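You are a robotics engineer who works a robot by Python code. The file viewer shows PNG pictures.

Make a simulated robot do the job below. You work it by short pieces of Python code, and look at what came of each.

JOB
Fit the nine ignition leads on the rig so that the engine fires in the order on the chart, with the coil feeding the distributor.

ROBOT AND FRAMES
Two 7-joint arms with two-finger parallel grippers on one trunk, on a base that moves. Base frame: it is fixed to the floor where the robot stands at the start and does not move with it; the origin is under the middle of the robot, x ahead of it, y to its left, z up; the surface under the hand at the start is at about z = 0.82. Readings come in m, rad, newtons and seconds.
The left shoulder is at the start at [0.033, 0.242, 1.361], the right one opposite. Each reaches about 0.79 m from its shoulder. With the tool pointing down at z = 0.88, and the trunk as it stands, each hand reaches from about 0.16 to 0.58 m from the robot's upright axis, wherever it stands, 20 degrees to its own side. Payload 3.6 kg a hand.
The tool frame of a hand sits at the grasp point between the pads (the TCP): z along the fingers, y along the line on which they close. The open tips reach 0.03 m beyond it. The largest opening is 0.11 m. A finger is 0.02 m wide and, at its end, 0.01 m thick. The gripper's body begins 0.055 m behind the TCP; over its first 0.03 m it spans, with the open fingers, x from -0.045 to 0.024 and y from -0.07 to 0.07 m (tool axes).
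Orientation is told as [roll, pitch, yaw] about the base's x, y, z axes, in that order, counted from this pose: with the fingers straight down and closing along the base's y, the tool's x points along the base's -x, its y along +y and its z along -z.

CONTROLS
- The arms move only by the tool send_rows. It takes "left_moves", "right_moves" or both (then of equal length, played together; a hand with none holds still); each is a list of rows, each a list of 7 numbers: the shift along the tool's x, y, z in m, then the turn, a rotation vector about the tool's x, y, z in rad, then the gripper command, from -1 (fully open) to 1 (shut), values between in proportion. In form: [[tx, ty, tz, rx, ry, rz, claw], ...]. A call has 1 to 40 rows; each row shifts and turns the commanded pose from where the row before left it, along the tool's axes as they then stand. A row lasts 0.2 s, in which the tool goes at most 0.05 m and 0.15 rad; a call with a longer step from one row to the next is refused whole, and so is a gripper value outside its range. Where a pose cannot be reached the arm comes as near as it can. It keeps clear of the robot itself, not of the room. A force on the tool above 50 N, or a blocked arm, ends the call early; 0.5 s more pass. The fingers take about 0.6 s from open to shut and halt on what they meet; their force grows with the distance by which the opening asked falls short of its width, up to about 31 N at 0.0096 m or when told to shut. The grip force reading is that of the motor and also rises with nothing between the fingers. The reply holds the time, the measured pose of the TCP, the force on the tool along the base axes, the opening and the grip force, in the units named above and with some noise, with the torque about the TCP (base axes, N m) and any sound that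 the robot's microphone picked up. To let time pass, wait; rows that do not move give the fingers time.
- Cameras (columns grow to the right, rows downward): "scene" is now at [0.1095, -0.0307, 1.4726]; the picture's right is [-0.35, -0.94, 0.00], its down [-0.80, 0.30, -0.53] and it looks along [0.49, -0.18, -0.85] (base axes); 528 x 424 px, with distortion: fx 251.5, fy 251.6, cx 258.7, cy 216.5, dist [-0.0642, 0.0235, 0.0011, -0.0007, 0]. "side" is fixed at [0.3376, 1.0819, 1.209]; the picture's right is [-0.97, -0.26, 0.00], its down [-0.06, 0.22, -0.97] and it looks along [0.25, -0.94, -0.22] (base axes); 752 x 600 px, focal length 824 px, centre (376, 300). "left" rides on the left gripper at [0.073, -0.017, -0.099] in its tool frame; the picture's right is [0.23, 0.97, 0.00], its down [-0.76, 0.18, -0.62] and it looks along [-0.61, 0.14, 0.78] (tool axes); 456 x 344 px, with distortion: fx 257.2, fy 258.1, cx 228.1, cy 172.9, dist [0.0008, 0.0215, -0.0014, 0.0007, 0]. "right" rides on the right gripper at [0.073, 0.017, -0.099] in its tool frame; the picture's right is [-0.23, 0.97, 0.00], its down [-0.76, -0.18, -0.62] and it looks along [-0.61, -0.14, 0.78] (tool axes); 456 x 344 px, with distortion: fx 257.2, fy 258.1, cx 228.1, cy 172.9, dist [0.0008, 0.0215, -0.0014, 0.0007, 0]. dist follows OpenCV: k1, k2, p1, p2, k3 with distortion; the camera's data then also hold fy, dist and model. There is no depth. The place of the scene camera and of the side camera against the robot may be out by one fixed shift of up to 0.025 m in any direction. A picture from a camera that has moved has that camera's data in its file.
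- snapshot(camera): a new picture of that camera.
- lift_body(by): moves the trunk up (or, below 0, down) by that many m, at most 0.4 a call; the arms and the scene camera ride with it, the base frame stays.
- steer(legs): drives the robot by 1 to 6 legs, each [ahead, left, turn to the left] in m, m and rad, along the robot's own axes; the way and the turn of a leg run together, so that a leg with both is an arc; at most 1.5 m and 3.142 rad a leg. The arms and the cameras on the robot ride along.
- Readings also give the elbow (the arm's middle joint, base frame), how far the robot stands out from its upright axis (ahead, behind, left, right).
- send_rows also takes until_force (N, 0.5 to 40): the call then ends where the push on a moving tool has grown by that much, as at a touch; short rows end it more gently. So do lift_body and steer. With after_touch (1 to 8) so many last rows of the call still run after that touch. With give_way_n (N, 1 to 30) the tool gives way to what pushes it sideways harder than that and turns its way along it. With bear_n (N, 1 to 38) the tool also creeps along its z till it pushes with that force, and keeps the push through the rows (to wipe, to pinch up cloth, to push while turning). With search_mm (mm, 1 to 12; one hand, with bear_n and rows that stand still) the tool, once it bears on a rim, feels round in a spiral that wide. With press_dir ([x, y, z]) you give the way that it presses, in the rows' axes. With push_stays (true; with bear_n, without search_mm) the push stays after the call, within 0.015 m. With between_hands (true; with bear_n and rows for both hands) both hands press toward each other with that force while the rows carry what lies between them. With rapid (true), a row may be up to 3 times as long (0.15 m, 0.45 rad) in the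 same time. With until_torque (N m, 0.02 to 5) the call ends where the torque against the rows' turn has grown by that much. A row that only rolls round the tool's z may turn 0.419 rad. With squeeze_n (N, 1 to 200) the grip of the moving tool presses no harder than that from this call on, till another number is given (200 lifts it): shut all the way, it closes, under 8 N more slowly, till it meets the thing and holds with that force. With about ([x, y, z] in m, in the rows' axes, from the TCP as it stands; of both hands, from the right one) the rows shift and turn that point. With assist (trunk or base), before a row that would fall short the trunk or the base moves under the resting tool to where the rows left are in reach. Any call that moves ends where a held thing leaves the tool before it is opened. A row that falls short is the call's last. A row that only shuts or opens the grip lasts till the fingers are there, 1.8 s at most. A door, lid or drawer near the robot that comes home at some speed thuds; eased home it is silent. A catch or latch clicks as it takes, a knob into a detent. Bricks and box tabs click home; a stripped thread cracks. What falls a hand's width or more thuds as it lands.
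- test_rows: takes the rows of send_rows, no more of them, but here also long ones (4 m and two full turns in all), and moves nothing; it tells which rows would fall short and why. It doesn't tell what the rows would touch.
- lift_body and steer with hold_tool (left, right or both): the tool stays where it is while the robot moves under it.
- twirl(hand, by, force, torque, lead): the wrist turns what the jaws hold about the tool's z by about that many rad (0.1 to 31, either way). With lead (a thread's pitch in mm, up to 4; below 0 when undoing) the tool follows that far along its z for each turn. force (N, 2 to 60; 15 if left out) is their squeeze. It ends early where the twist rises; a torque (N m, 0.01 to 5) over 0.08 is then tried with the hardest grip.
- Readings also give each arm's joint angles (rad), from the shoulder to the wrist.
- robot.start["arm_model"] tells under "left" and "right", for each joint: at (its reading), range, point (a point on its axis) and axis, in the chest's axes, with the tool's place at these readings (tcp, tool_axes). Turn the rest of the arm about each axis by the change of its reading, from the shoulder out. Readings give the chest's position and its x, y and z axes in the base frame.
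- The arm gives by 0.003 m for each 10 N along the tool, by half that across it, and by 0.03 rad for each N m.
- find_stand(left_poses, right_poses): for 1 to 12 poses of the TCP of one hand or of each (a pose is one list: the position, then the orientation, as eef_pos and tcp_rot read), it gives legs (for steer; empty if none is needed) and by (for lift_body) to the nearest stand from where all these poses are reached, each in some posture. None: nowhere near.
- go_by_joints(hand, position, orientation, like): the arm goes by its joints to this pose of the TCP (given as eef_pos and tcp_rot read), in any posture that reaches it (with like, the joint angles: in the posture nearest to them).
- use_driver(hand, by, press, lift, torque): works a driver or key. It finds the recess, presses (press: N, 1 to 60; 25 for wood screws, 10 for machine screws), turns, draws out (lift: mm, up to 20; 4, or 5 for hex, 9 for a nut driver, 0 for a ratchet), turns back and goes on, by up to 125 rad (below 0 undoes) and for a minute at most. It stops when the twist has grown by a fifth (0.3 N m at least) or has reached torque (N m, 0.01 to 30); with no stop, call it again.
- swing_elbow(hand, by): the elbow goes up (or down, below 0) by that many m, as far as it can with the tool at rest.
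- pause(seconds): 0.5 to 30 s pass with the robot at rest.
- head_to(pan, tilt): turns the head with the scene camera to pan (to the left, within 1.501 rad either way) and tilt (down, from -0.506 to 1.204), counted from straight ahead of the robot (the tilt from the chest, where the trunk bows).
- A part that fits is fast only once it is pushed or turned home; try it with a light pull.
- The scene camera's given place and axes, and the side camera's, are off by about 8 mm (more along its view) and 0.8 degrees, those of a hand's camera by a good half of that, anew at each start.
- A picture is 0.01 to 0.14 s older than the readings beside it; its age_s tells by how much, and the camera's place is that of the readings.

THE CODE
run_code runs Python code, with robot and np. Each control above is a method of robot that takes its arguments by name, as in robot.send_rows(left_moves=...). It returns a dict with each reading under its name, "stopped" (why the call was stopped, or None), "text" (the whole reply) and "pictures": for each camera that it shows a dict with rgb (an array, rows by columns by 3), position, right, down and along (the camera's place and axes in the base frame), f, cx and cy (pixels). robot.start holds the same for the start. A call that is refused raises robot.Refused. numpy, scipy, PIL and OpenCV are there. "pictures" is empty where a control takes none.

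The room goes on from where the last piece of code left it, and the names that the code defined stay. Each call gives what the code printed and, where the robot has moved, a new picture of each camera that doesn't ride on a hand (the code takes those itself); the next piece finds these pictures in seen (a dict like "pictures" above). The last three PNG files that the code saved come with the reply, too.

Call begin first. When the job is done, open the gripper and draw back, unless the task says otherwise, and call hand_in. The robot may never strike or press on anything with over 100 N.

Request:
begin()

```text
The code runs in /workdir/runs/start0.
time_s: 0.0
left_eef_pos: [0.3954, 0.1161, 1.1994]
left_tcp_rot: [0.002, 0.0, 0.002]
left_contact_force: [0.5, 0.0, 1.2]
left_wrist_torque: [-0.02, -0.04, 0.01]
left_width: 0.1101
left_gripper_force: 0.1
left_joint angles: [1.716, 0.595, -1.607, 1.958, 2.271, -1.895, 1.97]
left_elbow: [0.3035, 0.3931, 1.3867]
right_eef_pos: [0.4051, -0.2456, 1.1537]
right_tcp_rot: [0.001, 0.0, 0.001]
right_contact_force: [0.6, -0.7, -0.5]
right_wrist_torque: [0.01, -0.01, 0.03]
right_width: 0.1098
right_gripper_force: 0.1
right_joint angles: [1.662, 0.958, -1.693, 2.005, -2.135, 1.794, -2.656]
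right_elbow: [0.237, -0.4796, 1.3684]
trunk travel left (down, up): [-0.475, 0.288]
robot x, y, heading: [-0.0008, -0.0019, -0.002]
stands out: [0.461, 0.281, 0.452, 0.547]
chest position: [0.0136, -0.0014, 1.3625]
chest axes: [[0.9993, 0.0, -0.0369], [0.0, 1.0, 0.0001], [0.0369, -0.0001, 0.9993]]
head pan, tilt: [-0.358, 1.016]
at 0 s; pictures: scene, side
```

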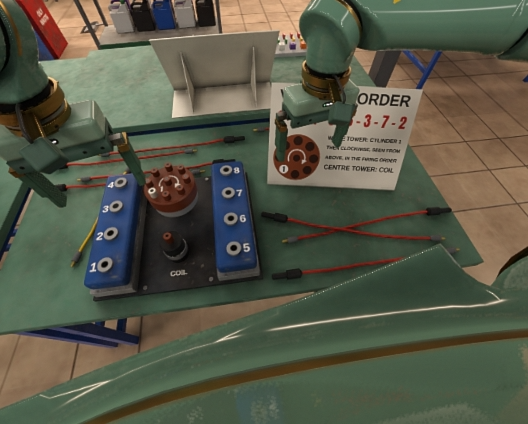

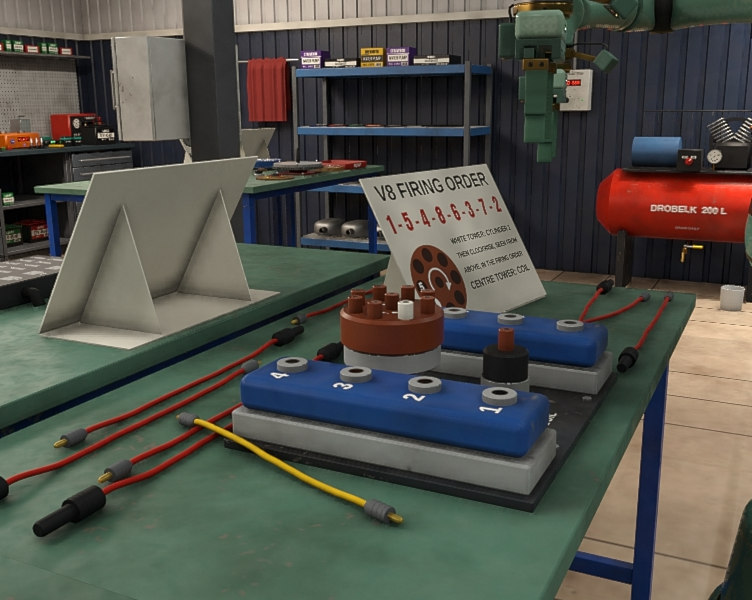

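```python
import os, json
from PIL import Image
print(robot.start.keys())
print(robot.start['text'])
print(robot.start['arm_model'])
for k,v in robot.start['pictures'].items():
    print(k,{a:b for a,b in v.items() if a!='rgb'})
print(os.getcwd(), os.listdir('.'))
def save(p,name,scale=2,crop=None):
    im=Image.fromarray(p['rgb'] if isinstance(p,dict) else p)
    if crop: im=im.crop(crop)
    im=im.resize((int(im.width*scale),int(im.height*scale)),Image.LANCZOS)
    im.save(name)
L=robot.snapshot(camera='left'); R=robot.snapshot(camera='right')
print(L['text'])
save(L['pictures']['left'],'l.png'); save(R['pictures']['right'],'r.png')
save(robot.start['pictures']['scene'],'s.png',3)
```

```text
dict_keys(['stopped', 'text', 'time_s', 'left_eef_pos', 'left_tcp_rot', 'left_contact_force', 'left_wrist_torque', 'left_width', 'left_gripper_force', 'left_joint angles', 'left_elbow', 'right_eef_pos', 'right_tcp_rot', 'right_contact_force', 'right_wrist_torque', 'right_width', 'right_gripper_force', 'right_joint angles', 'right_elbow', 'trunk travel left (down, up)', 'robot x, y, heading', 'stands out', 'chest position', 'chest axes', 'head pan, tilt', 'pictures', 'arm_model'])
time_s: 0.0
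left_eef_pos: [0.3954, 0.1161, 1.1994]
left_tcp_rot: [0.002, 0.0, 0.002]
left_contact_force: [0.5, 0.0, 1.2]
left_wrist_torque: [-0.02, -0.04, 0.01]
left_width: 0.1101
left_gripper_force: 0.1
left_joint angles: [1.716, 0.595, -1.607, 1.958, 2.271, -1.895, 1.97]
left_elbow: [0.3035, 0.3931, 1.3867]
right_eef_pos: [0.4051, -0.2456, 1.1537]
right_tcp_rot: [0.001, 0.0, 0.001]
right_contact_force: [0.6, -0.7, -0.5]
right_wrist_torque: [0.01, -0.01, 0.03]
right_width: 0.1098
right_gripper_force: 0.1
right_joint angles: [1.662, 0.958, -1.693, 2.005, -2.135, 1.794, -2.656]
right_elbow: [0.237, -0.4796, 1.3684]
trunk travel left (down, up): [-0.475, 0.288]
robot x, y, heading: [-0.0008, -0.0019, -0.002]
stands out: [0.461, 0.281, 0.452, 0.547]
chest position: [0.0136, -0.0014, 1.3625]
chest axes: [[0.9993, 0.0, -0.0369], [0.0, 1.0, 0.0001], [0.0369, -0.0001, 0.9993]]
head pan, tilt: [-0.358, 1.016]
{'left': {'at': [1.71583, 0.59568, -1.60675, 1.95878, 2.27137, -1.8956, 1.9703], 'range': [[-1.15192, 2.96706], [-0.40143, 2.56563], [-2.56563, 2.56563], [0.03491, 2.51327], [-2.86234, 2.86234], [-2.86234, 2.86234], [-3.00197, 3.00197]], 'point': [[0.0194, 0.1738, 0.0002], [0.0194, 0.2418, 0.0002], [0.0961, 0.2943, 0.0115], [0.2913, 0.3927, 0.039], [0.3388, 0.3086, 0.0424], [0.3796, 0.1171, 0.0419], [0.3816, 0.1171, -0.0131]], 'axis': [[0.0, -1.0, 0.0001], [-0.1449, 0.0001, 0.9894], [-0.8191, -0.561, -0.1199], [0.1249, 0.0297, -0.9917], [-0.2085, 0.978, 0.003], [-0.8161, 0.336, 0.4702], [-0.0371, 0.0001, 0.9993]], 'slides': [False, False, False, False, False, False, False], 'tcp': [0.3866, 0.117, -0.148], 'tool_axes': [[-0.9993, -0.001, -0.0371], [-0.001, 1.0, -0.0002], [0.0371, -0.0001, -0.9993]]}, 'right': {'at': [1.66155, 0.95749, -1.69367, 2.00538, -2.13524, 1.7942, -2.65569], 'range':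 [[-1.15192, 2.96706], [-0.40143, 2.56563], [-2.56563, 2.56563], [0.03491, 2.51327], [-2.86234, 2.86234], [-2.86234, 2.86234], [-3.00197, 3.00197]], 'point': [[0.0194, -0.1736, 0.0003], [0.0194, -0.2416, 0.0003], [0.073, -0.3182, 0.0052], [0.2221, -0.4801, 0.0152], [0.2936, -0.4153, 0.0099], [0.3919, -0.2464, -0.003], [0.3939, -0.2464, -0.0579]], 'axis': [[0.0, -1.0, 0.0001], [0.091, -0.0001, -0.9958], [0.5731, -0.8178, 0.0524], [0.0095, 0.0706, 0.9975], [0.5019, 0.8624, -0.0658], [-0.3861, 0.7654, -0.515], [0.0368, -0.0003, -0.9993]], 'slides': [False, False, False, False, False, False, False], 'tcp': [0.3989, -0.2464, -0.1928], 'tool_axes': [[-0.9993, -0.0006, -0.0368], [-0.0005, 1.0, -0.0003], [0.0368, -0.0003, -0.9993]]}}
scene {'position': array([ 0.1095, -0.0307,  1.4726]), 'right': array([-3.500e-01, -9.367e-01,  1.000e-04]), 'down': array([-0.796 ,  0.2974, -0.5272]), 'along': array([ 0.4938, -0.1846, -0.8497]), 'f': 251.5, 'cx': 258.7, 'cy': 216.5, 'fy': 251.6, 'dist': array([-0.0642,  0.0235,  0.0011, -0.0007,  0.    ]), 'model': 'radial', 'age_s': 0.048}
right {'position': array([ 0.3328, -0.2299,  1.2521]), 'right': array([ 2.267e-01,  9.740e-01, -1.000e-04]), 'down': array([ 0.7616, -0.1773,  0.6234]), 'along': array([ 0.6071, -0.1413, -0.7819]), 'f': 257.2, 'cx': 228.1, 'cy': 172.9, 'fy': 258.1, 'dist': array([ 0.0008,  0.0215, -0.0014,  0.0007,  0.    ]), 'model': 'radial', 'age_s': 0.053}
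left {'position': array([0.3219, 0.1009, 1.2978]), 'right': array([-2.292e-01,  9.734e-01,  1.000e-04]), 'down': array([0.7618, 0.1793, 0.6225]), 'along': array([ 0.606 ,  0.1428, -0.7826]), 'f': 257.2, 'cx': 228.1, 'cy': 172.9, 'fy': 258.1, 'dist': array([ 0.0008,  0.0215, -0.0014,  0.0007,  0.    ]), 'model': 'radial', 'age_s': 0.03}
side {'position': array([0.3376, 1.0819, 1.209 ]), 'right': array([-0.9655, -0.2602,  0.    ]), 'down': array([-0.0583,  0.2164, -0.9746]), 'along': array([ 0.2536, -0.941 , -0.2242]), 'f': 823.6, 'cx': 376.0, 'cy': 300.0, 'age_s': 0.054}
/workdir/runs/start0 ['now.json', '.link', '.new', '.mark', '.shown', 'printed.txt', 'pics']
taken
at 0 s; pictures: l.png, r.png, s.png
```

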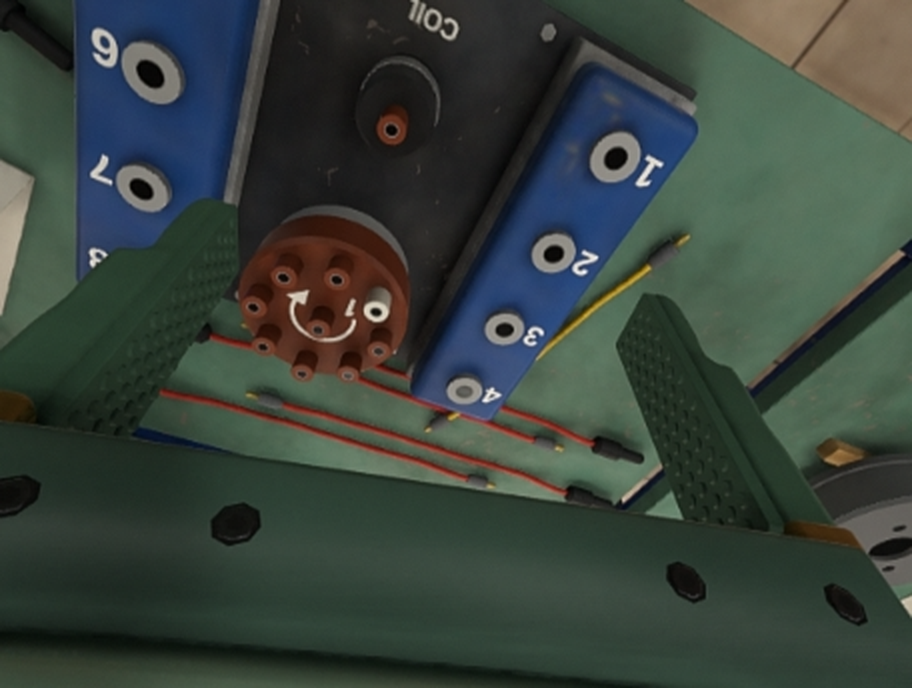

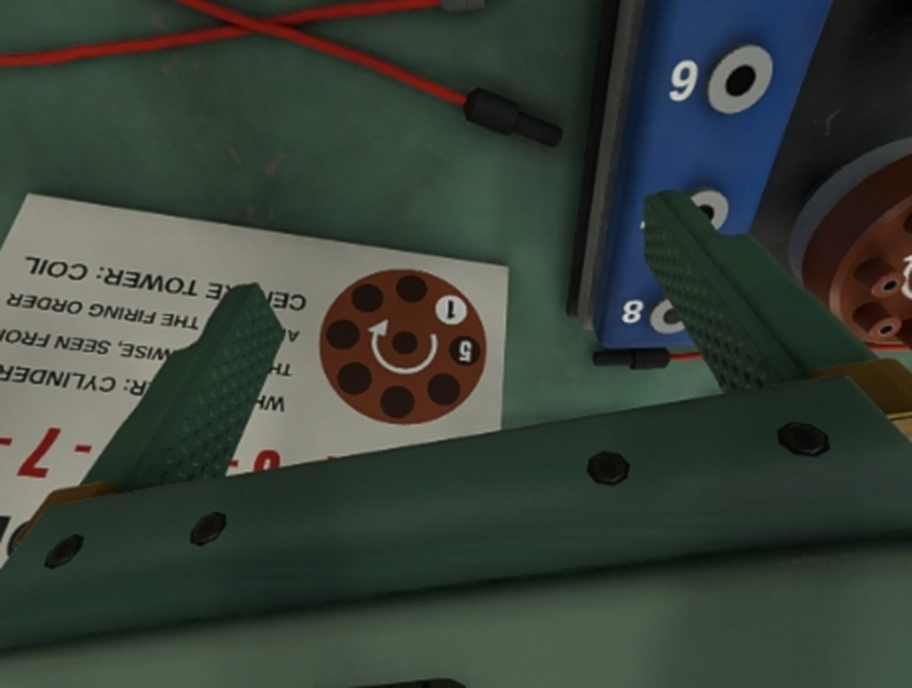

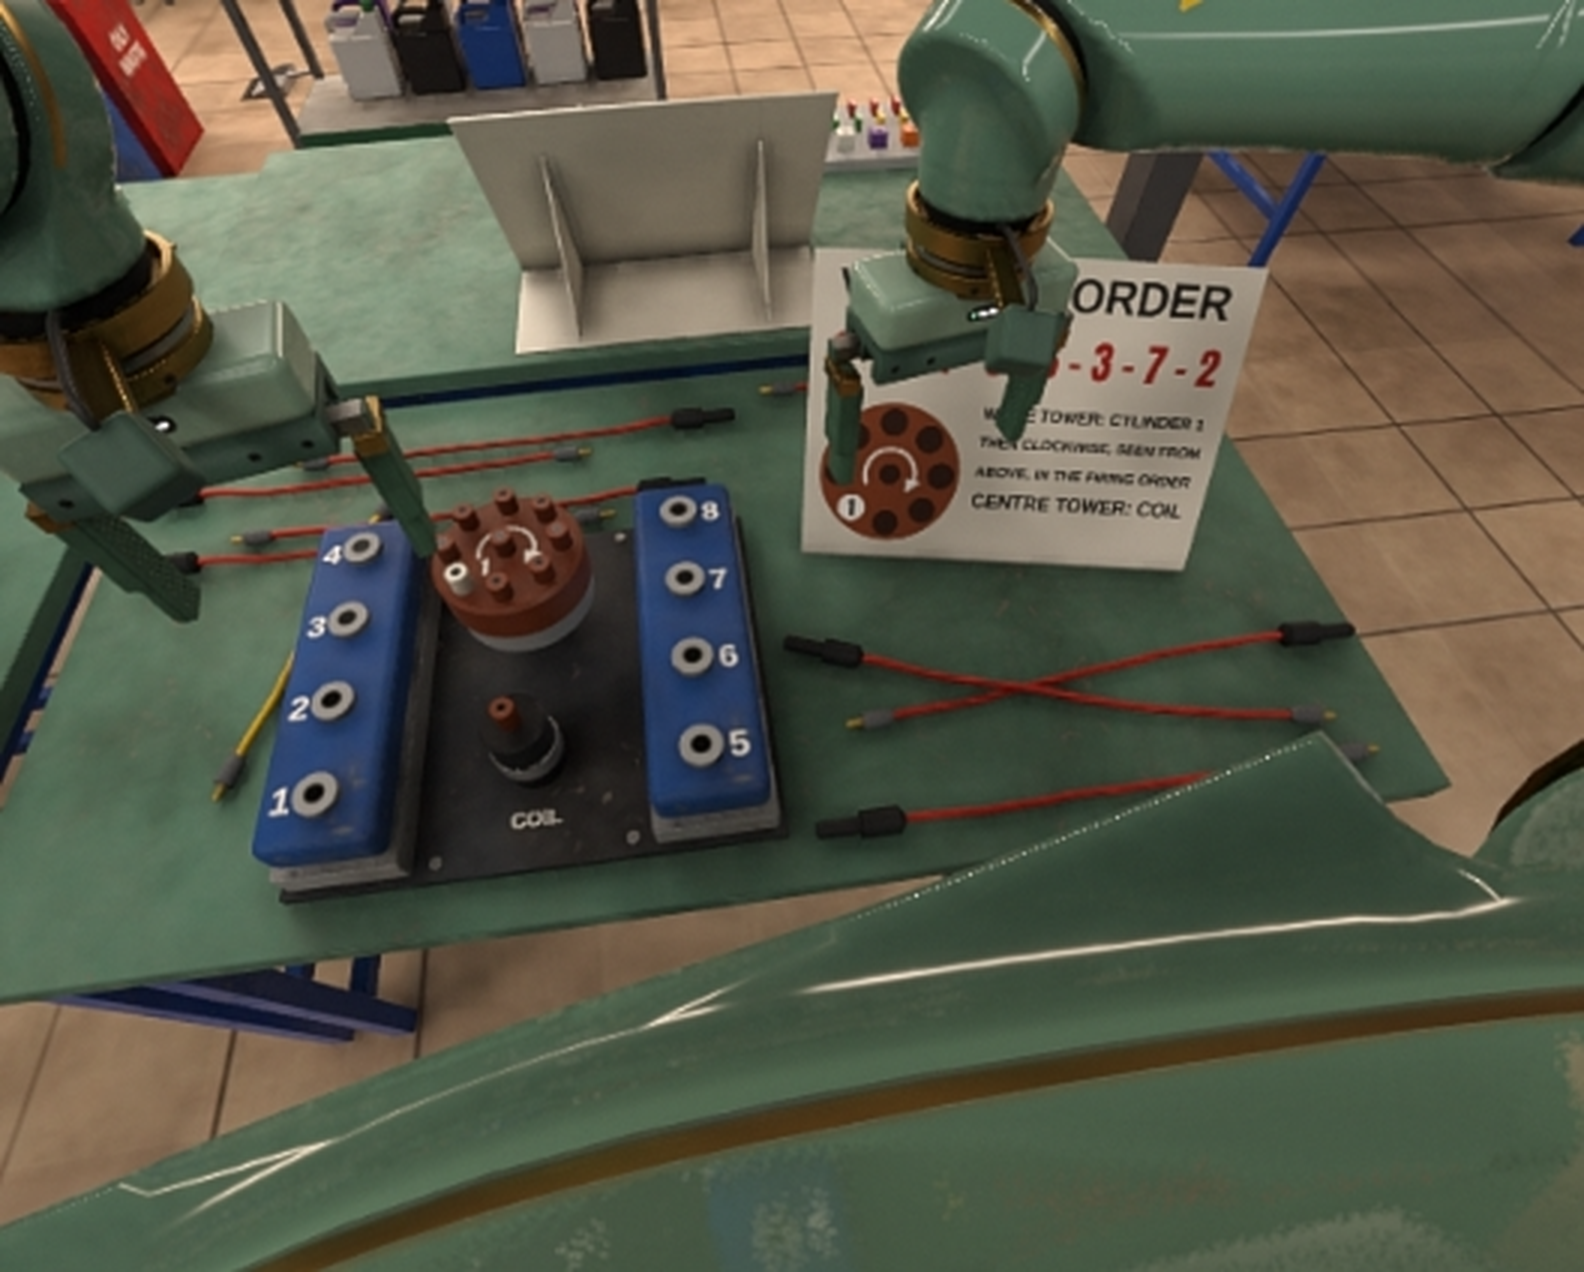

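```python
sd=robot.start['pictures']['side']
save(sd,'a.png',3.5,(0,270,420,560))
save(sd,'b.png',3.5,(320,150,720,440))
```

```text
at 0 s; pictures: a.png, b.png
```

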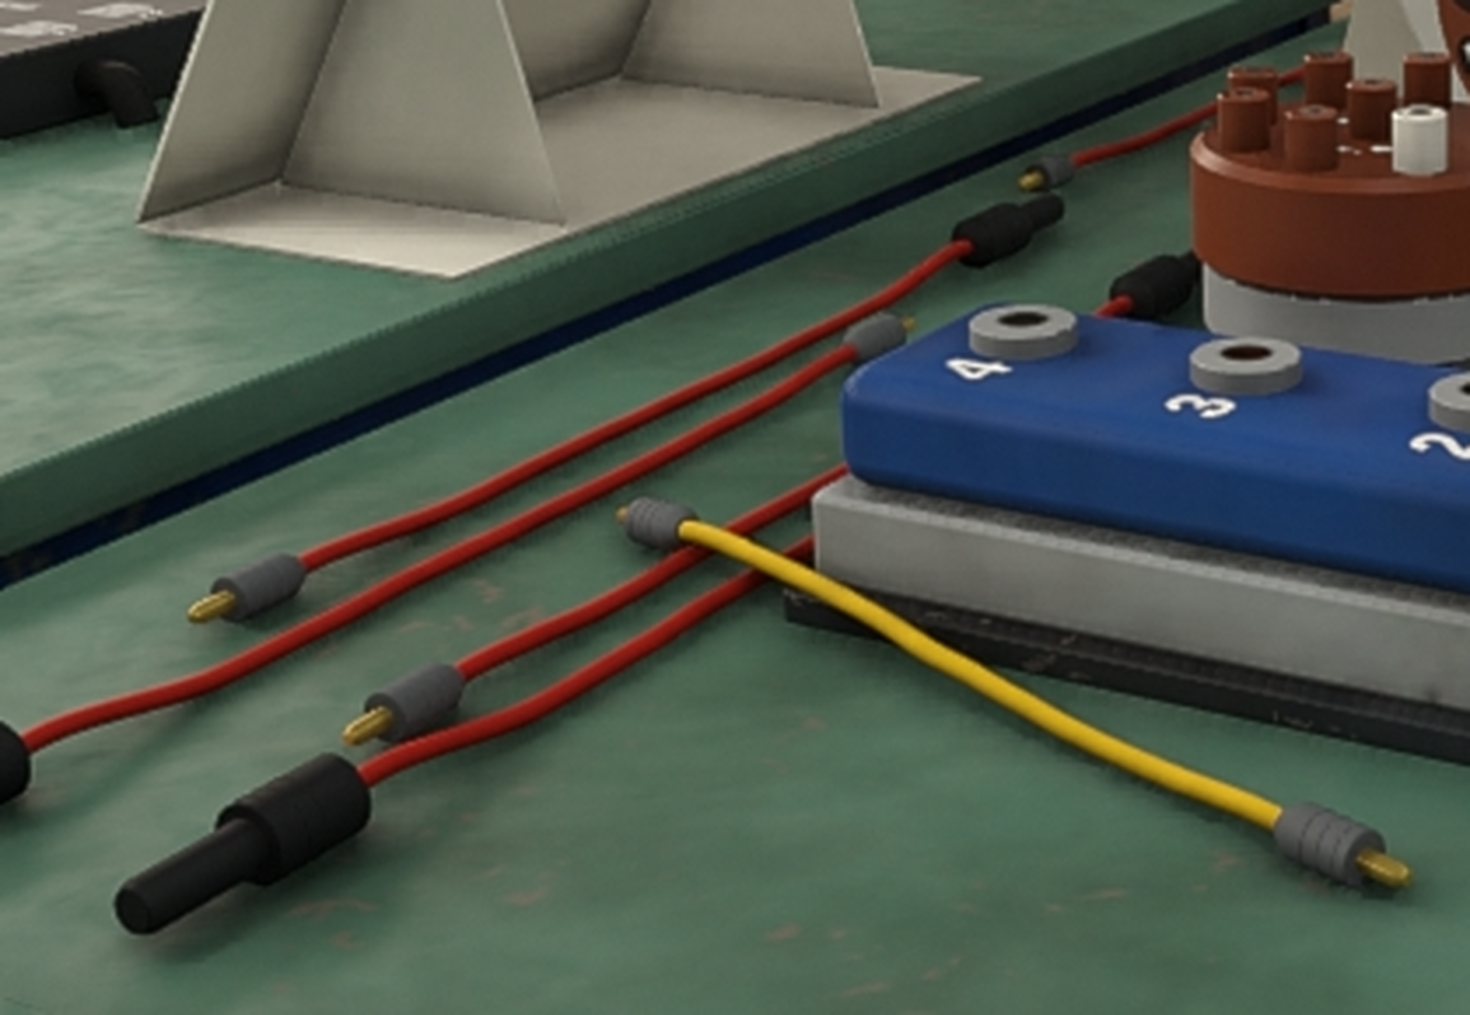

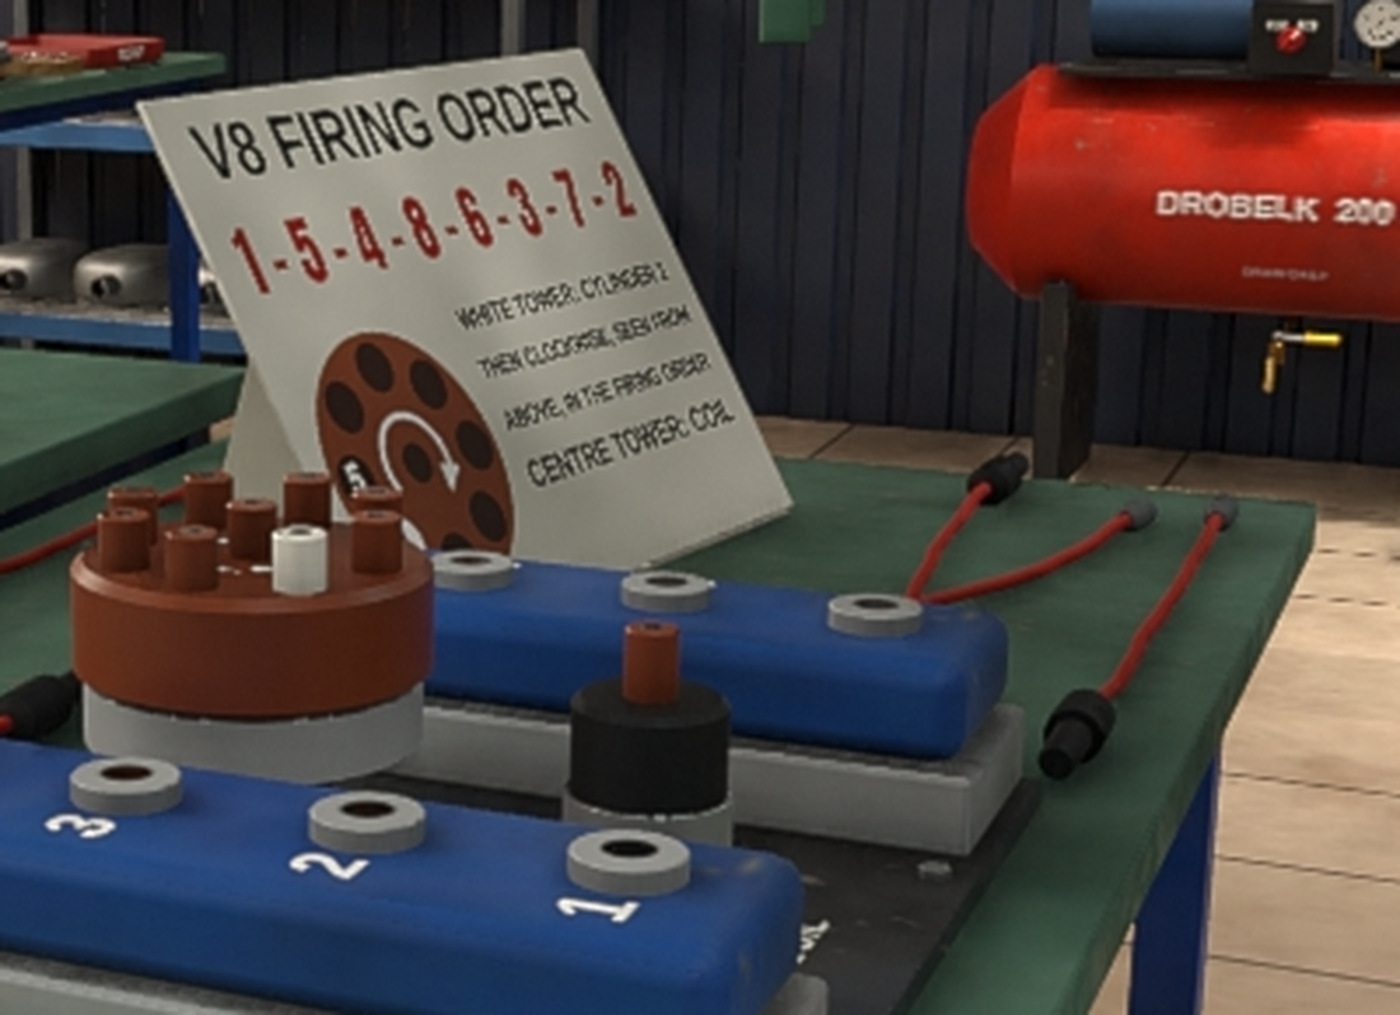

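```python
import cv2, pickle
from scipy.spatial.transform import Rotation as Rot
from scipy.optimize import least_squares
from PIL import ImageDraw
np.set_printoptions(precision=4,suppress=True,linewidth=160)
R0=np.diag([-1.,1,-1])
def rpy2R(r): return Rot.from_euler('xyz',r).as_matrix()@R0
def R2rpy(R): return Rot.from_matrix(R@R0.T).as_euler('xyz')
def unit(v): v=np.array(v,float); return v/np.linalg.norm(v)
def camR(p):
    M=np.stack([p['right'],p['down'],p['along']],1); u,s,vt=np.linalg.svd(M); return u@vt
def Kd(p):
    return np.array([[p['f'],0,p['cx']],[0,p.get('fy',p['f']),p['cy']],[0,0,1.]]), np.array(p.get('dist',np.zeros(5)),float)
def ray(p,uv):
    K,d=Kd(p); x=cv2.undistortPoints(np.array([[uv]],float),K,d)[0,0]
    return np.array(p['position'],float), unit(camR(p)@np.array([x[0],x[1],1]))
def proj(p,X):
    X=np.atleast_2d(np.array(X,float)); K,d=Kd(p)
    Xc=(X-p['position'])@camR(p)
    uv,_=cv2.projectPoints(Xc,np.zeros(3),np.zeros(3),K,d); uv=uv[:,0]
    return uv if len(uv)>1 else uv[0]
def onz(p,uv,z):
    o,d=ray(p,uv); return o+d*(z-o[2])/d[2]
def tri(obs):
    A=np.zeros((3,3));b=np.zeros(3)
    rs=[ray(p,uv) for p,uv in obs]
    for o,d in rs:
        M=np.eye(3)-np.outer(d,d);A+=M;b+=M@o
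    X=np.linalg.solve(A,b)
    return X,[round(float(np.linalg.norm(np.cross(X-o,d)))*1000,1) for o,d in rs]
P0=robot.start['pictures']
sc,sd,lf,rt=P0['scene'],P0['side'],P0['left'],P0['right']
pts={'w1':[(sc,(314/3,794/3)),(sd,(499.5,392)),(lf,(307.5,79))],
'w2':[(sc,(332/3,700/3)),(sd,(424.7,381)),(lf,(276.5,126.5))],
'w3':[(sc,(347/3,618/3)),(sd,(356,370.6)),(lf,(252,164.5))],
'w4':[(sc,(362/3,546/3)),(sd,(292,361)),(lf,(232,195))],
'w5':[(sc,(701/3,744/3)),(sd,(570,322.5))],
'w6':[(sc,(692/3,656/3)),(sd,(510.5,316.5)),(lf,(76,36.5)),(rt,(370,39.5))],
'w7':[(sc,(684/3,578/3)),(sd,(454.5,310.5)),(lf,(71.5,94))],
'coil':[(sc,(502/3,707/3)),(sd,(506.3,329)),(lf,(196,64.5))],
't1':[(sc,(456/3,572/3)),(sd,(405.5,302)),(lf,(188.5,155))],
'tc':[(sc,(503/3,541/3)),(sd,(392,294)),(lf,(159.5,163.5))],
'ytipnear':[(sc,(216/3,798/3)),(sd,(402,520)),(lf,(344,118.5))],
}
for k,v in pts.items(): print(k,*tri(v))
for n,uv in dict(tabcorner=(1447,785),tabfrontL=(0,1002),tabbackR=(1200,390),tabbackL=(400,412),chartBL=(803,552),chartBR=(1185,570),
 A_boot=(785,642),A_pin=(1335,716),B_boot=(1355,630),B_pin=(848,723),C_boot=(817,829),C_pin=(1380,748),D_boot=(735,414),D_pin=(285,466),E_pin=(590,453),F_pin=(232,540),G_pin=(615,513),H_pin=(760,390)).items():
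    print(n,onz(sc,(uv[0]/3,uv[1]/3),0.825))
```

```text
w1 [0.427  0.2402 0.9172] [7.7, 1.6, 7.8]
w2 [0.5116 0.2229 0.9153] [7.2, 1.3, 8.0]
w3 [0.5966 0.2059 0.9142] [6.6, 1.2, 7.4]
w4 [0.6823 0.188  0.9126] [6.2, 2.0, 7.6]
w5 [ 0.3667 -0.0631  0.9212] [1.0, 1.0]
w6 [ 0.4441 -0.0807  0.9178] [5.9, 6.2, 5.1, 7.5]
w7 [ 0.5308 -0.0979  0.9175] [3.0, 4.2, 7.0]
coil [0.4368 0.0796 0.9433] [6.2, 2.4, 8.0]
t1 [0.5637 0.0898 0.9704] [5.0, 3.2, 7.6]
tc [0.5907 0.0469 0.968 ] [3.0, 5.5, 6.2]
ytipnear [0.5048 0.374  0.8273] [11.3, 3.7, 8.7]
tabcorner [ 0.1243 -0.7121  0.825 ]
tabfrontL [0.3921 0.5338 0.825 ]
tabbackR [ 0.6691 -0.8415  0.825 ]
tabbackL [0.9927 0.156  0.825 ]
chartBL [ 0.5937 -0.2433  0.825 ]
chartBR [ 0.4249 -0.6305  0.825 ]
A_boot [ 0.4911 -0.183   0.825 ]
A_pin [ 0.2209 -0.6616  0.825 ]
B_boot [ 0.294  -0.7564  0.825 ]
B_pin [ 0.3846 -0.2068  0.825 ]
C_boot [ 0.2986 -0.14    0.825 ]
C_pin [ 0.1774 -0.6791  0.825 ]
D_boot [ 0.832  -0.2454  0.825 ]
D_pin [0.9456 0.3002 0.825 ]
E_pin [ 0.8287 -0.0579  0.825 ]
F_pin [0.8429 0.3605 0.825 ]
G_pin [ 0.7225 -0.0631  0.825 ]
H_pin [ 0.8643 -0.2906  0.825 ]
at 0 s; pictures: none, as the robot has not moved
```

```python
ims=[]
for pan,tilt in [(0.9,0.8),(0,0.8),(-0.9,0.8),(0,1.2)]:
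    r=robot.head_to(pan=pan,tilt=tilt)
    p=r['pictures'].get('scene') or robot.snapshot(camera='scene')['pictures']['scene']
    ims.append(p['rgb'])
save(np.vstack([np.hstack(ims[:2]),np.hstack(ims[2:])]),'a.png',1.5)
r=robot.head_to(pan=0,tilt=0.85)
print(r['text'])
```

```text
time_s: 7.9
left_eef_pos: [0.3954, 0.1161, 1.1994]
left_tcp_rot: [0.002, 0.0, 0.002]
left_contact_force: [0.0, 0.3, -0.7]
left_wrist_torque: [-0.01, 0.02, -0.02]
left_width: 0.1101
left_gripper_force: 0.1
left_joint angles: [1.716, 0.595, -1.607, 1.958, 2.271, -1.895, 1.97]
left_elbow: [0.3035, 0.3931, 1.3867]
right_eef_pos: [0.4051, -0.2456, 1.1537]
right_tcp_rot: [0.001, 0.0, 0.001]
right_contact_force: [-0.6, -0.3, -1.0]
right_wrist_torque: [0.0, -0.03, 0.0]
right_width: 0.1098
right_gripper_force: 0.1
right_joint angles: [1.662, 0.958, -1.693, 2.005, -2.135, 1.794, -2.656]
right_elbow: [0.237, -0.4796, 1.3684]
trunk travel left (down, up): [-0.475, 0.288]
robot x, y, heading: [-0.0008, -0.0019, -0.002]
stands out: [0.461, 0.281, 0.452, 0.547]
chest position: [0.0136, -0.0014, 1.3625]
chest axes: [[0.9993, 0.0, -0.0369], [0.0, 1.0, 0.0001], [0.0369, -0.0001, 0.9993]]
head pan, tilt: [-0.002, 0.848]
at 8 s; pictures: scene, side, a.png
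```

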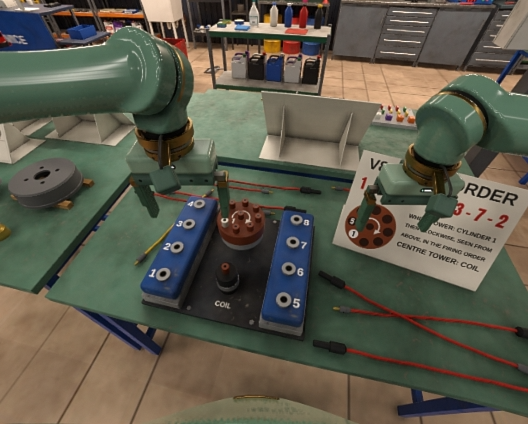

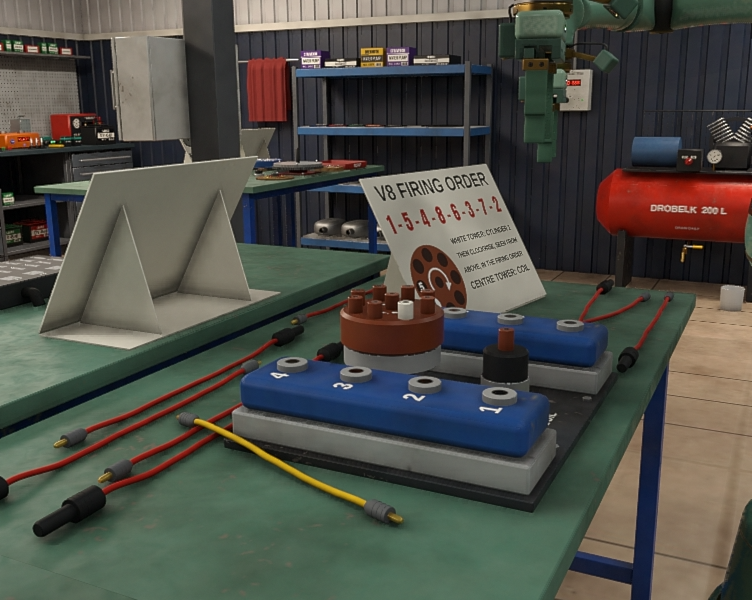

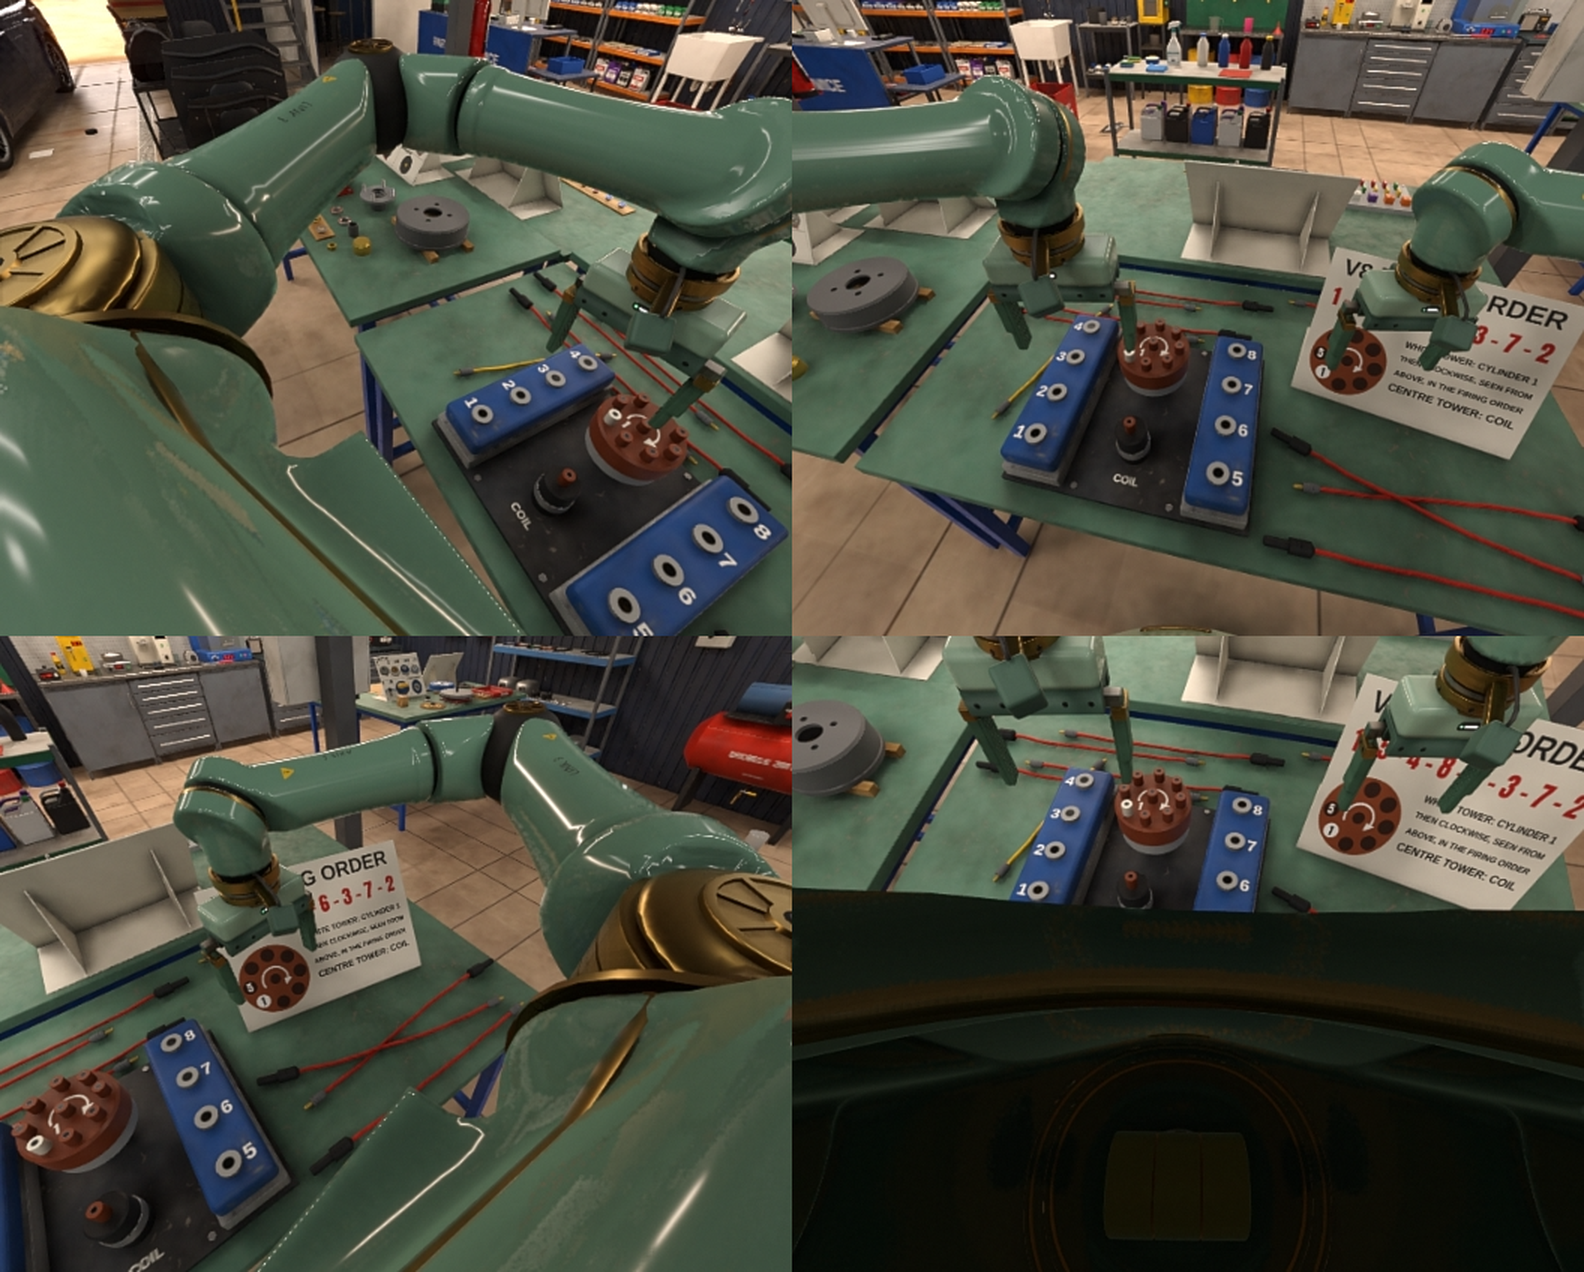

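```python
AM=robot.start['arm_model']
S={'r':r}
def upd(r):
    if 'left_eef_pos' in r: S['r']=r
    return r
def pose(h,r=None):
    r=r or S['r']; return np.array(r[h+'_eef_pos'],float), rpy2R(r[h+'_tcp_rot'])
def chest(r=None):
    r=r or S['r']; M=np.array(r['chest axes']).T; u,s,vt=np.linalg.svd(M); return np.array(r['chest position']),u@vt
def rodr(a,t):
    K=np.array([[0,-a[2],a[1]],[a[2],0,-a[0]],[-a[1],a[0],0]]); return np.eye(3)+np.sin(t)*K+(1-np.cos(t))*K@K
AMn={h:dict(at=np.array(AM[h]['at']),pt=np.array(AM[h]['point']),ax=np.array([unit(a) for a in AM[h]['axis']]),tcp=np.array(AM[h]['tcp']),ta=np.array(AM[h]['tool_axes']).T,rng=np.array(AM[h]['range'])) for h in AM}
def fk(h,q,full=False):
    m=AMn[h]; R=np.eye(3); t=np.zeros(3); P=[];A=[]
    for i in range(7):
        P.append(R@m['pt'][i]+t); A.append(R@m['ax'][i])
        Ri=rodr(m['ax'][i],q[i]-m['at'][i]); t=t+R@(m['pt'][i]-Ri@m['pt'][i]); R=R@Ri
    p=R@m['tcp']+t; Rt=R@m['ta']
    return (p,Rt,np.array(P),np.array(A)) if full else (p,Rt)
for h in ['left','right']:
    c,Rc=chest(); p,Rt,P,A=fk(h,S['r'][h+'_joint angles'],True)
    print(c+Rc@p,pose(h)[0],R2rpy(Rc@Rt)); print(c+P@Rc.T)
    p,Rt,P,A=fk(h,np.zeros(7),True); print(p,Rt,P,A,sep='\n')
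for pos in [[0.6,0.1,0.98],[0.75,0.3,0.84],[0.85,0.3,0.84],[0.93,0.3,0.84]]:
    print(pos,robot.find_stand(left_poses=[pos+[0,0,0]])['text'])
```

```text
[0.3946 0.1154 1.2003] [0.3954 0.1161 1.1994] [-0.0002 -0.0004  0.0011]
[[0.033  0.1724 1.362 ]
 [0.033  0.2404 1.362 ]
 [0.1101 0.2928 1.3705]
 [0.3062 0.3911 1.3908]
 [0.3538 0.307  1.3924]
 [0.3946 0.1155 1.3904]
 [0.3946 0.1155 1.3353]]
[ 0.0198  0.2414 -0.7898]
[[-1.      0.      0.0002]
 [ 0.0001  1.     -0.0001]
 [-0.0002 -0.0002 -1.    ]]
[[ 0.0194  0.1738  0.0002]
 [ 0.0194  0.2418  0.0002]
 [ 0.0195  0.2417 -0.0934]
 [ 0.0487  0.2417 -0.3118]
 [ 0.0196  0.2416 -0.404 ]
 [ 0.0197  0.2415 -0.5998]
 [ 0.0198  0.2415 -0.6548]]
[[ 0.     -1.      0.0001]
 [ 1.      0.      0.0004]
 [-0.0004  0.0002  1.    ]
 [-0.     -1.      0.0001]
 [-0.0003  0.0001  1.    ]
 [-0.0001 -0.8659  0.5003]
 [-0.0002  0.0001  1.    ]]
[ 0.4054 -0.2479  1.1555] [ 0.4051 -0.2456  1.1537] [ 0.0004 -0.0009  0.0001]
[[ 0.033  -0.175   1.3621]
 [ 0.033  -0.243   1.3621]
 [ 0.0867 -0.3196  1.365 ]
 [ 0.236  -0.4816  1.3696]
 [ 0.3073 -0.4169  1.3617]
 [ 0.4052 -0.248   1.3454]
 [ 0.4053 -0.248   1.2904]]
[ 0.0198 -0.2418 -0.7896]
[[-1.     -0.0001  0.0005]
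 [-0.0001  1.     -0.0003]
 [-0.0005 -0.0003 -1.    ]]
[[ 0.0194 -0.1736  0.0003]
 [ 0.0194 -0.2416  0.0003]
 [ 0.0194 -0.2417 -0.0933]
 [ 0.0487 -0.2417 -0.3117]
 [ 0.0195 -0.2417 -0.4038]
 [ 0.0196 -0.2417 -0.5997]
 [ 0.0197 -0.2418 -0.6546]]
[[ 0.     -1.      0.0001]
 [-1.     -0.     -0.0004]
 [ 0.0003 -0.0002 -1.    ]
 [-0.     -1.      0.0002]
 [ 0.0004 -0.0002 -1.    ]
 [ 0.0003 -0.8661 -0.4999]
 [ 0.0005 -0.0003 -1.    ]]
[0.6, 0.1, 0.98] legs: [[0.075, 0.0, 0.0]]
by: -0.2
[0.75, 0.3, 0.84] legs: [[0.15, 0.075, 0.0], [0.0, 0.0, -0.262]]
by: -0.2
[0.85, 0.3, 0.84] legs: [[0.15, 0.15, 0.0], [0.0, 0.0, -1.047]]
by: -0.2
[0.93, 0.3, 0.84] legs: [[0.225, 0.225, 0.0], [0.0, 0.0, -1.047]]
by: -0.1
at 8 s; pictures: scene, side
```

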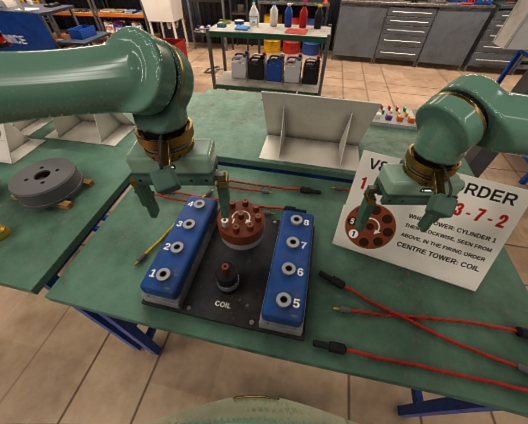

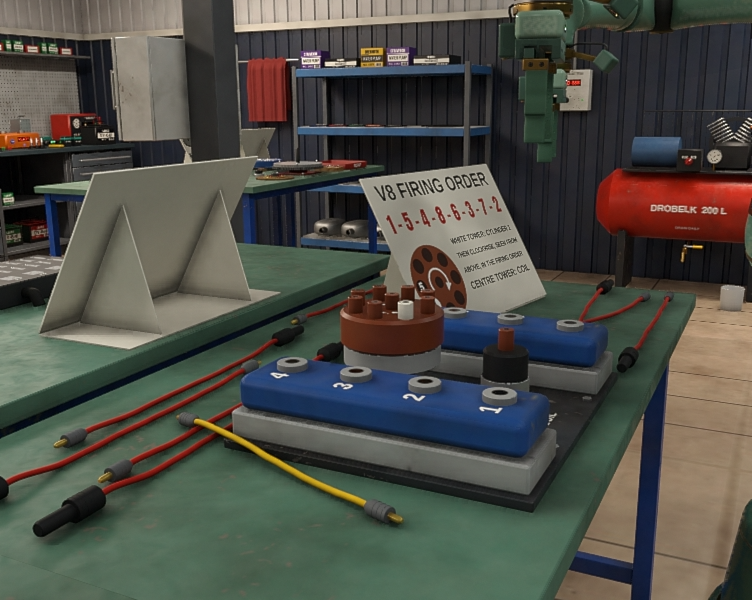

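```python
G={'left':-1.0,'right':-1.0}
def gw(w): return float(np.clip(1-w/0.055,-1,1))
def path(p0,Ra,p1,Rb,step=0.03,astep=0.12,about=None,n=None):
    # list of poses (excluding start); 'about' = point in tool frame that goes straight
    a=np.zeros(3) if about is None else np.array(about)
    rv=Rot.from_matrix(Ra.T@Rb).as_rotvec(); x0=p0+Ra@a; x1=p1+Rb@a
    if n is None:
        n=int(max(1,np.ceil((np.linalg.norm(x1-x0)+np.linalg.norm(rv)*np.linalg.norm(a))/step),np.ceil(np.linalg.norm(rv)/astep)))
    out=[]
    for i in range(1,n+1):
        R=Ra@Rot.from_rotvec(rv*i/n).as_matrix(); out.append((x0+(x1-x0)*i/n-R@a,R))
    return out
def torows(p,R,poses,g):
    rows=[]
    for q,Q in poses:
        rows.append([*(R.T@(q-p)),*Rot.from_matrix(R.T@Q).as_rotvec(),g]); p,R=q,Q
    return [[float(x) for x in r] for r in rows]
def brief(r,hs=('left','right')):
    s=''
    for h in hs:
        s+=f"{h[0].upper()} p={r[h+'_eef_pos']} rot={r[h+'_tcp_rot']} F={r[h+'_contact_force']} w={r[h+'_width']} gf={r[h+'_gripper_force']} q={r[h+'_joint angles']}\n"
    ex=[l for l in r['text'].split('\n') if not l.startswith(('left_','right_','time_s','trunk travel','robot x','stands out','chest','head pan'))]
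    print(s+f"t={r['time_s']} stopped={r['stopped']} "+' | '.join(ex))
def plan(h,wps,step=0.03,astep=0.12,about=None):
    p,R=pose(h); ps=[]
    for q,Q in wps:
        q=p if q is None else np.array(q,float); Q=R if Q is None else Q
        ps+=path(p,R,q,Q,step,astep,about); p,R=q,Q
    return ps
def run(h,ps,g=None,quiet=False,**kw):
    if g is not None: G[h]=g
    p,R=pose(h); rows=torows(p,R,ps,G[h])
    for i in range(0,len(rows),40):
        r=upd(robot.send_rows(**{h+'_moves':rows[i:i+40]},**kw))
        if r['stopped']: break
    if not quiet or r['stopped']: brief(r,(h,))
    return r
def move(h,p=None,R=None,g=None,step=0.03,astep=0.12,about=None,quiet=False,**kw):
    return run(h,plan(h,[(p,R)],step,astep,about),g,quiet,**kw)
def test(h,wps):
    p,R=pose(h); ps=plan(h,wps,0.1,0.3)
    t=robot.test_rows(**{h+'_moves':torows(p,R,ps,G[h])}); print(t['text']); return t
def snap(c):
    r=robot.snapshot(camera=c); p=r['pictures'][c]; p=dict(p); p['cam']=c
    if c in('left','right'): p['tcp']=pose(c)
    return p
print(robot.snapshot(camera='left').keys())
Rl=rpy2R([0,0,-1.9])
test('left',[([0.3,0.5,1.15],Rl)])
```

```text
dict_keys(['stopped', 'text', 'taken', 'pictures'])
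every row is in reach
at 8 s; pictures: scene, side
```

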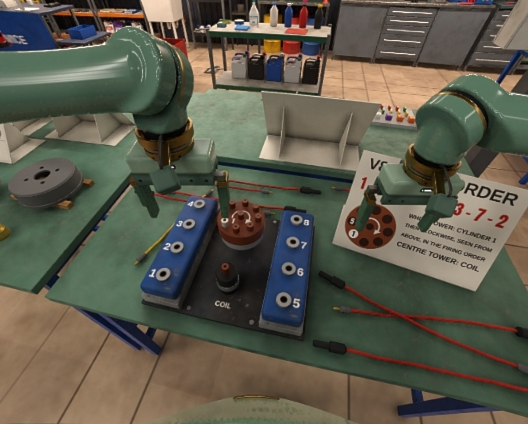

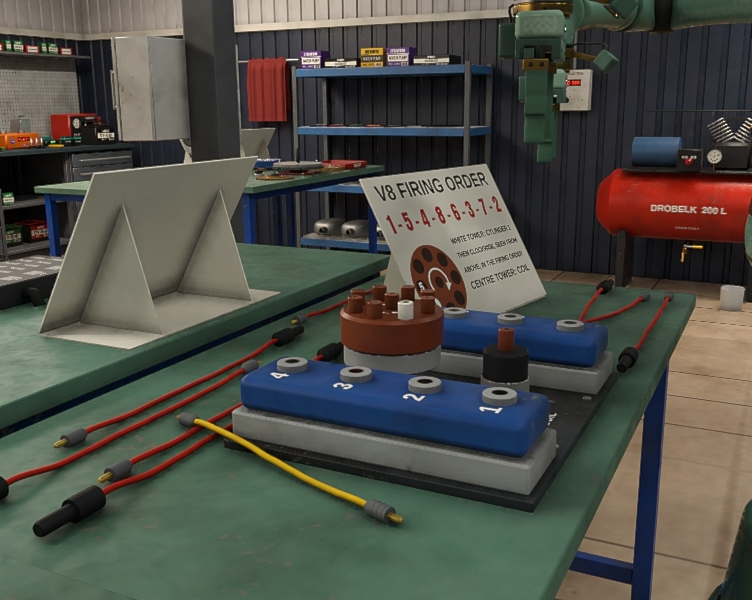

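```python
r=move('left',[0.25,0.5,1.15],rpy2R([0,0,-1.9]))
p=snap('left'); save(p,'a.png',2.5); print({a:b for a,b in p.items() if a!='rgb'})
```

```text
L p=[0.2502, 0.5011, 1.1484] rot=[0.003, -0.005, -1.901] F=[0.3, 0.7, -0.2] w=0.1101 gf=0.1 q=[1.37, 1.887, -1.468, 2.14, 2.093, -1.709, -1.121]
t=11.6 stopped=None left joints allow a turn about the tool's z of: [1.92, -4.189]
{'position': array([0.2582, 0.5766, 1.2473]), 'right': array([ 0.995 , -0.1   ,  0.0046]), 'down': array([-0.0808, -0.7753,  0.6265]), 'along': array([-0.059 , -0.6237, -0.7795]), 'f': 257.2, 'cx': 228.1, 'cy': 172.9, 'fy': 258.1, 'dist': array([ 0.0008,  0.0215, -0.0014,  0.0007,  0.    ]), 'model': 'radial', 'age_s': 0.04, 'cam': 'left', 'tcp': (array([0.2502, 0.5011, 1.1484]), array([[ 0.3242,  0.946 ,  0.0012],
       [ 0.946 , -0.3242, -0.0057],
       [-0.005 ,  0.003 , -1.    ]]))}
at 12 s; pictures: scene, side, a.png
```

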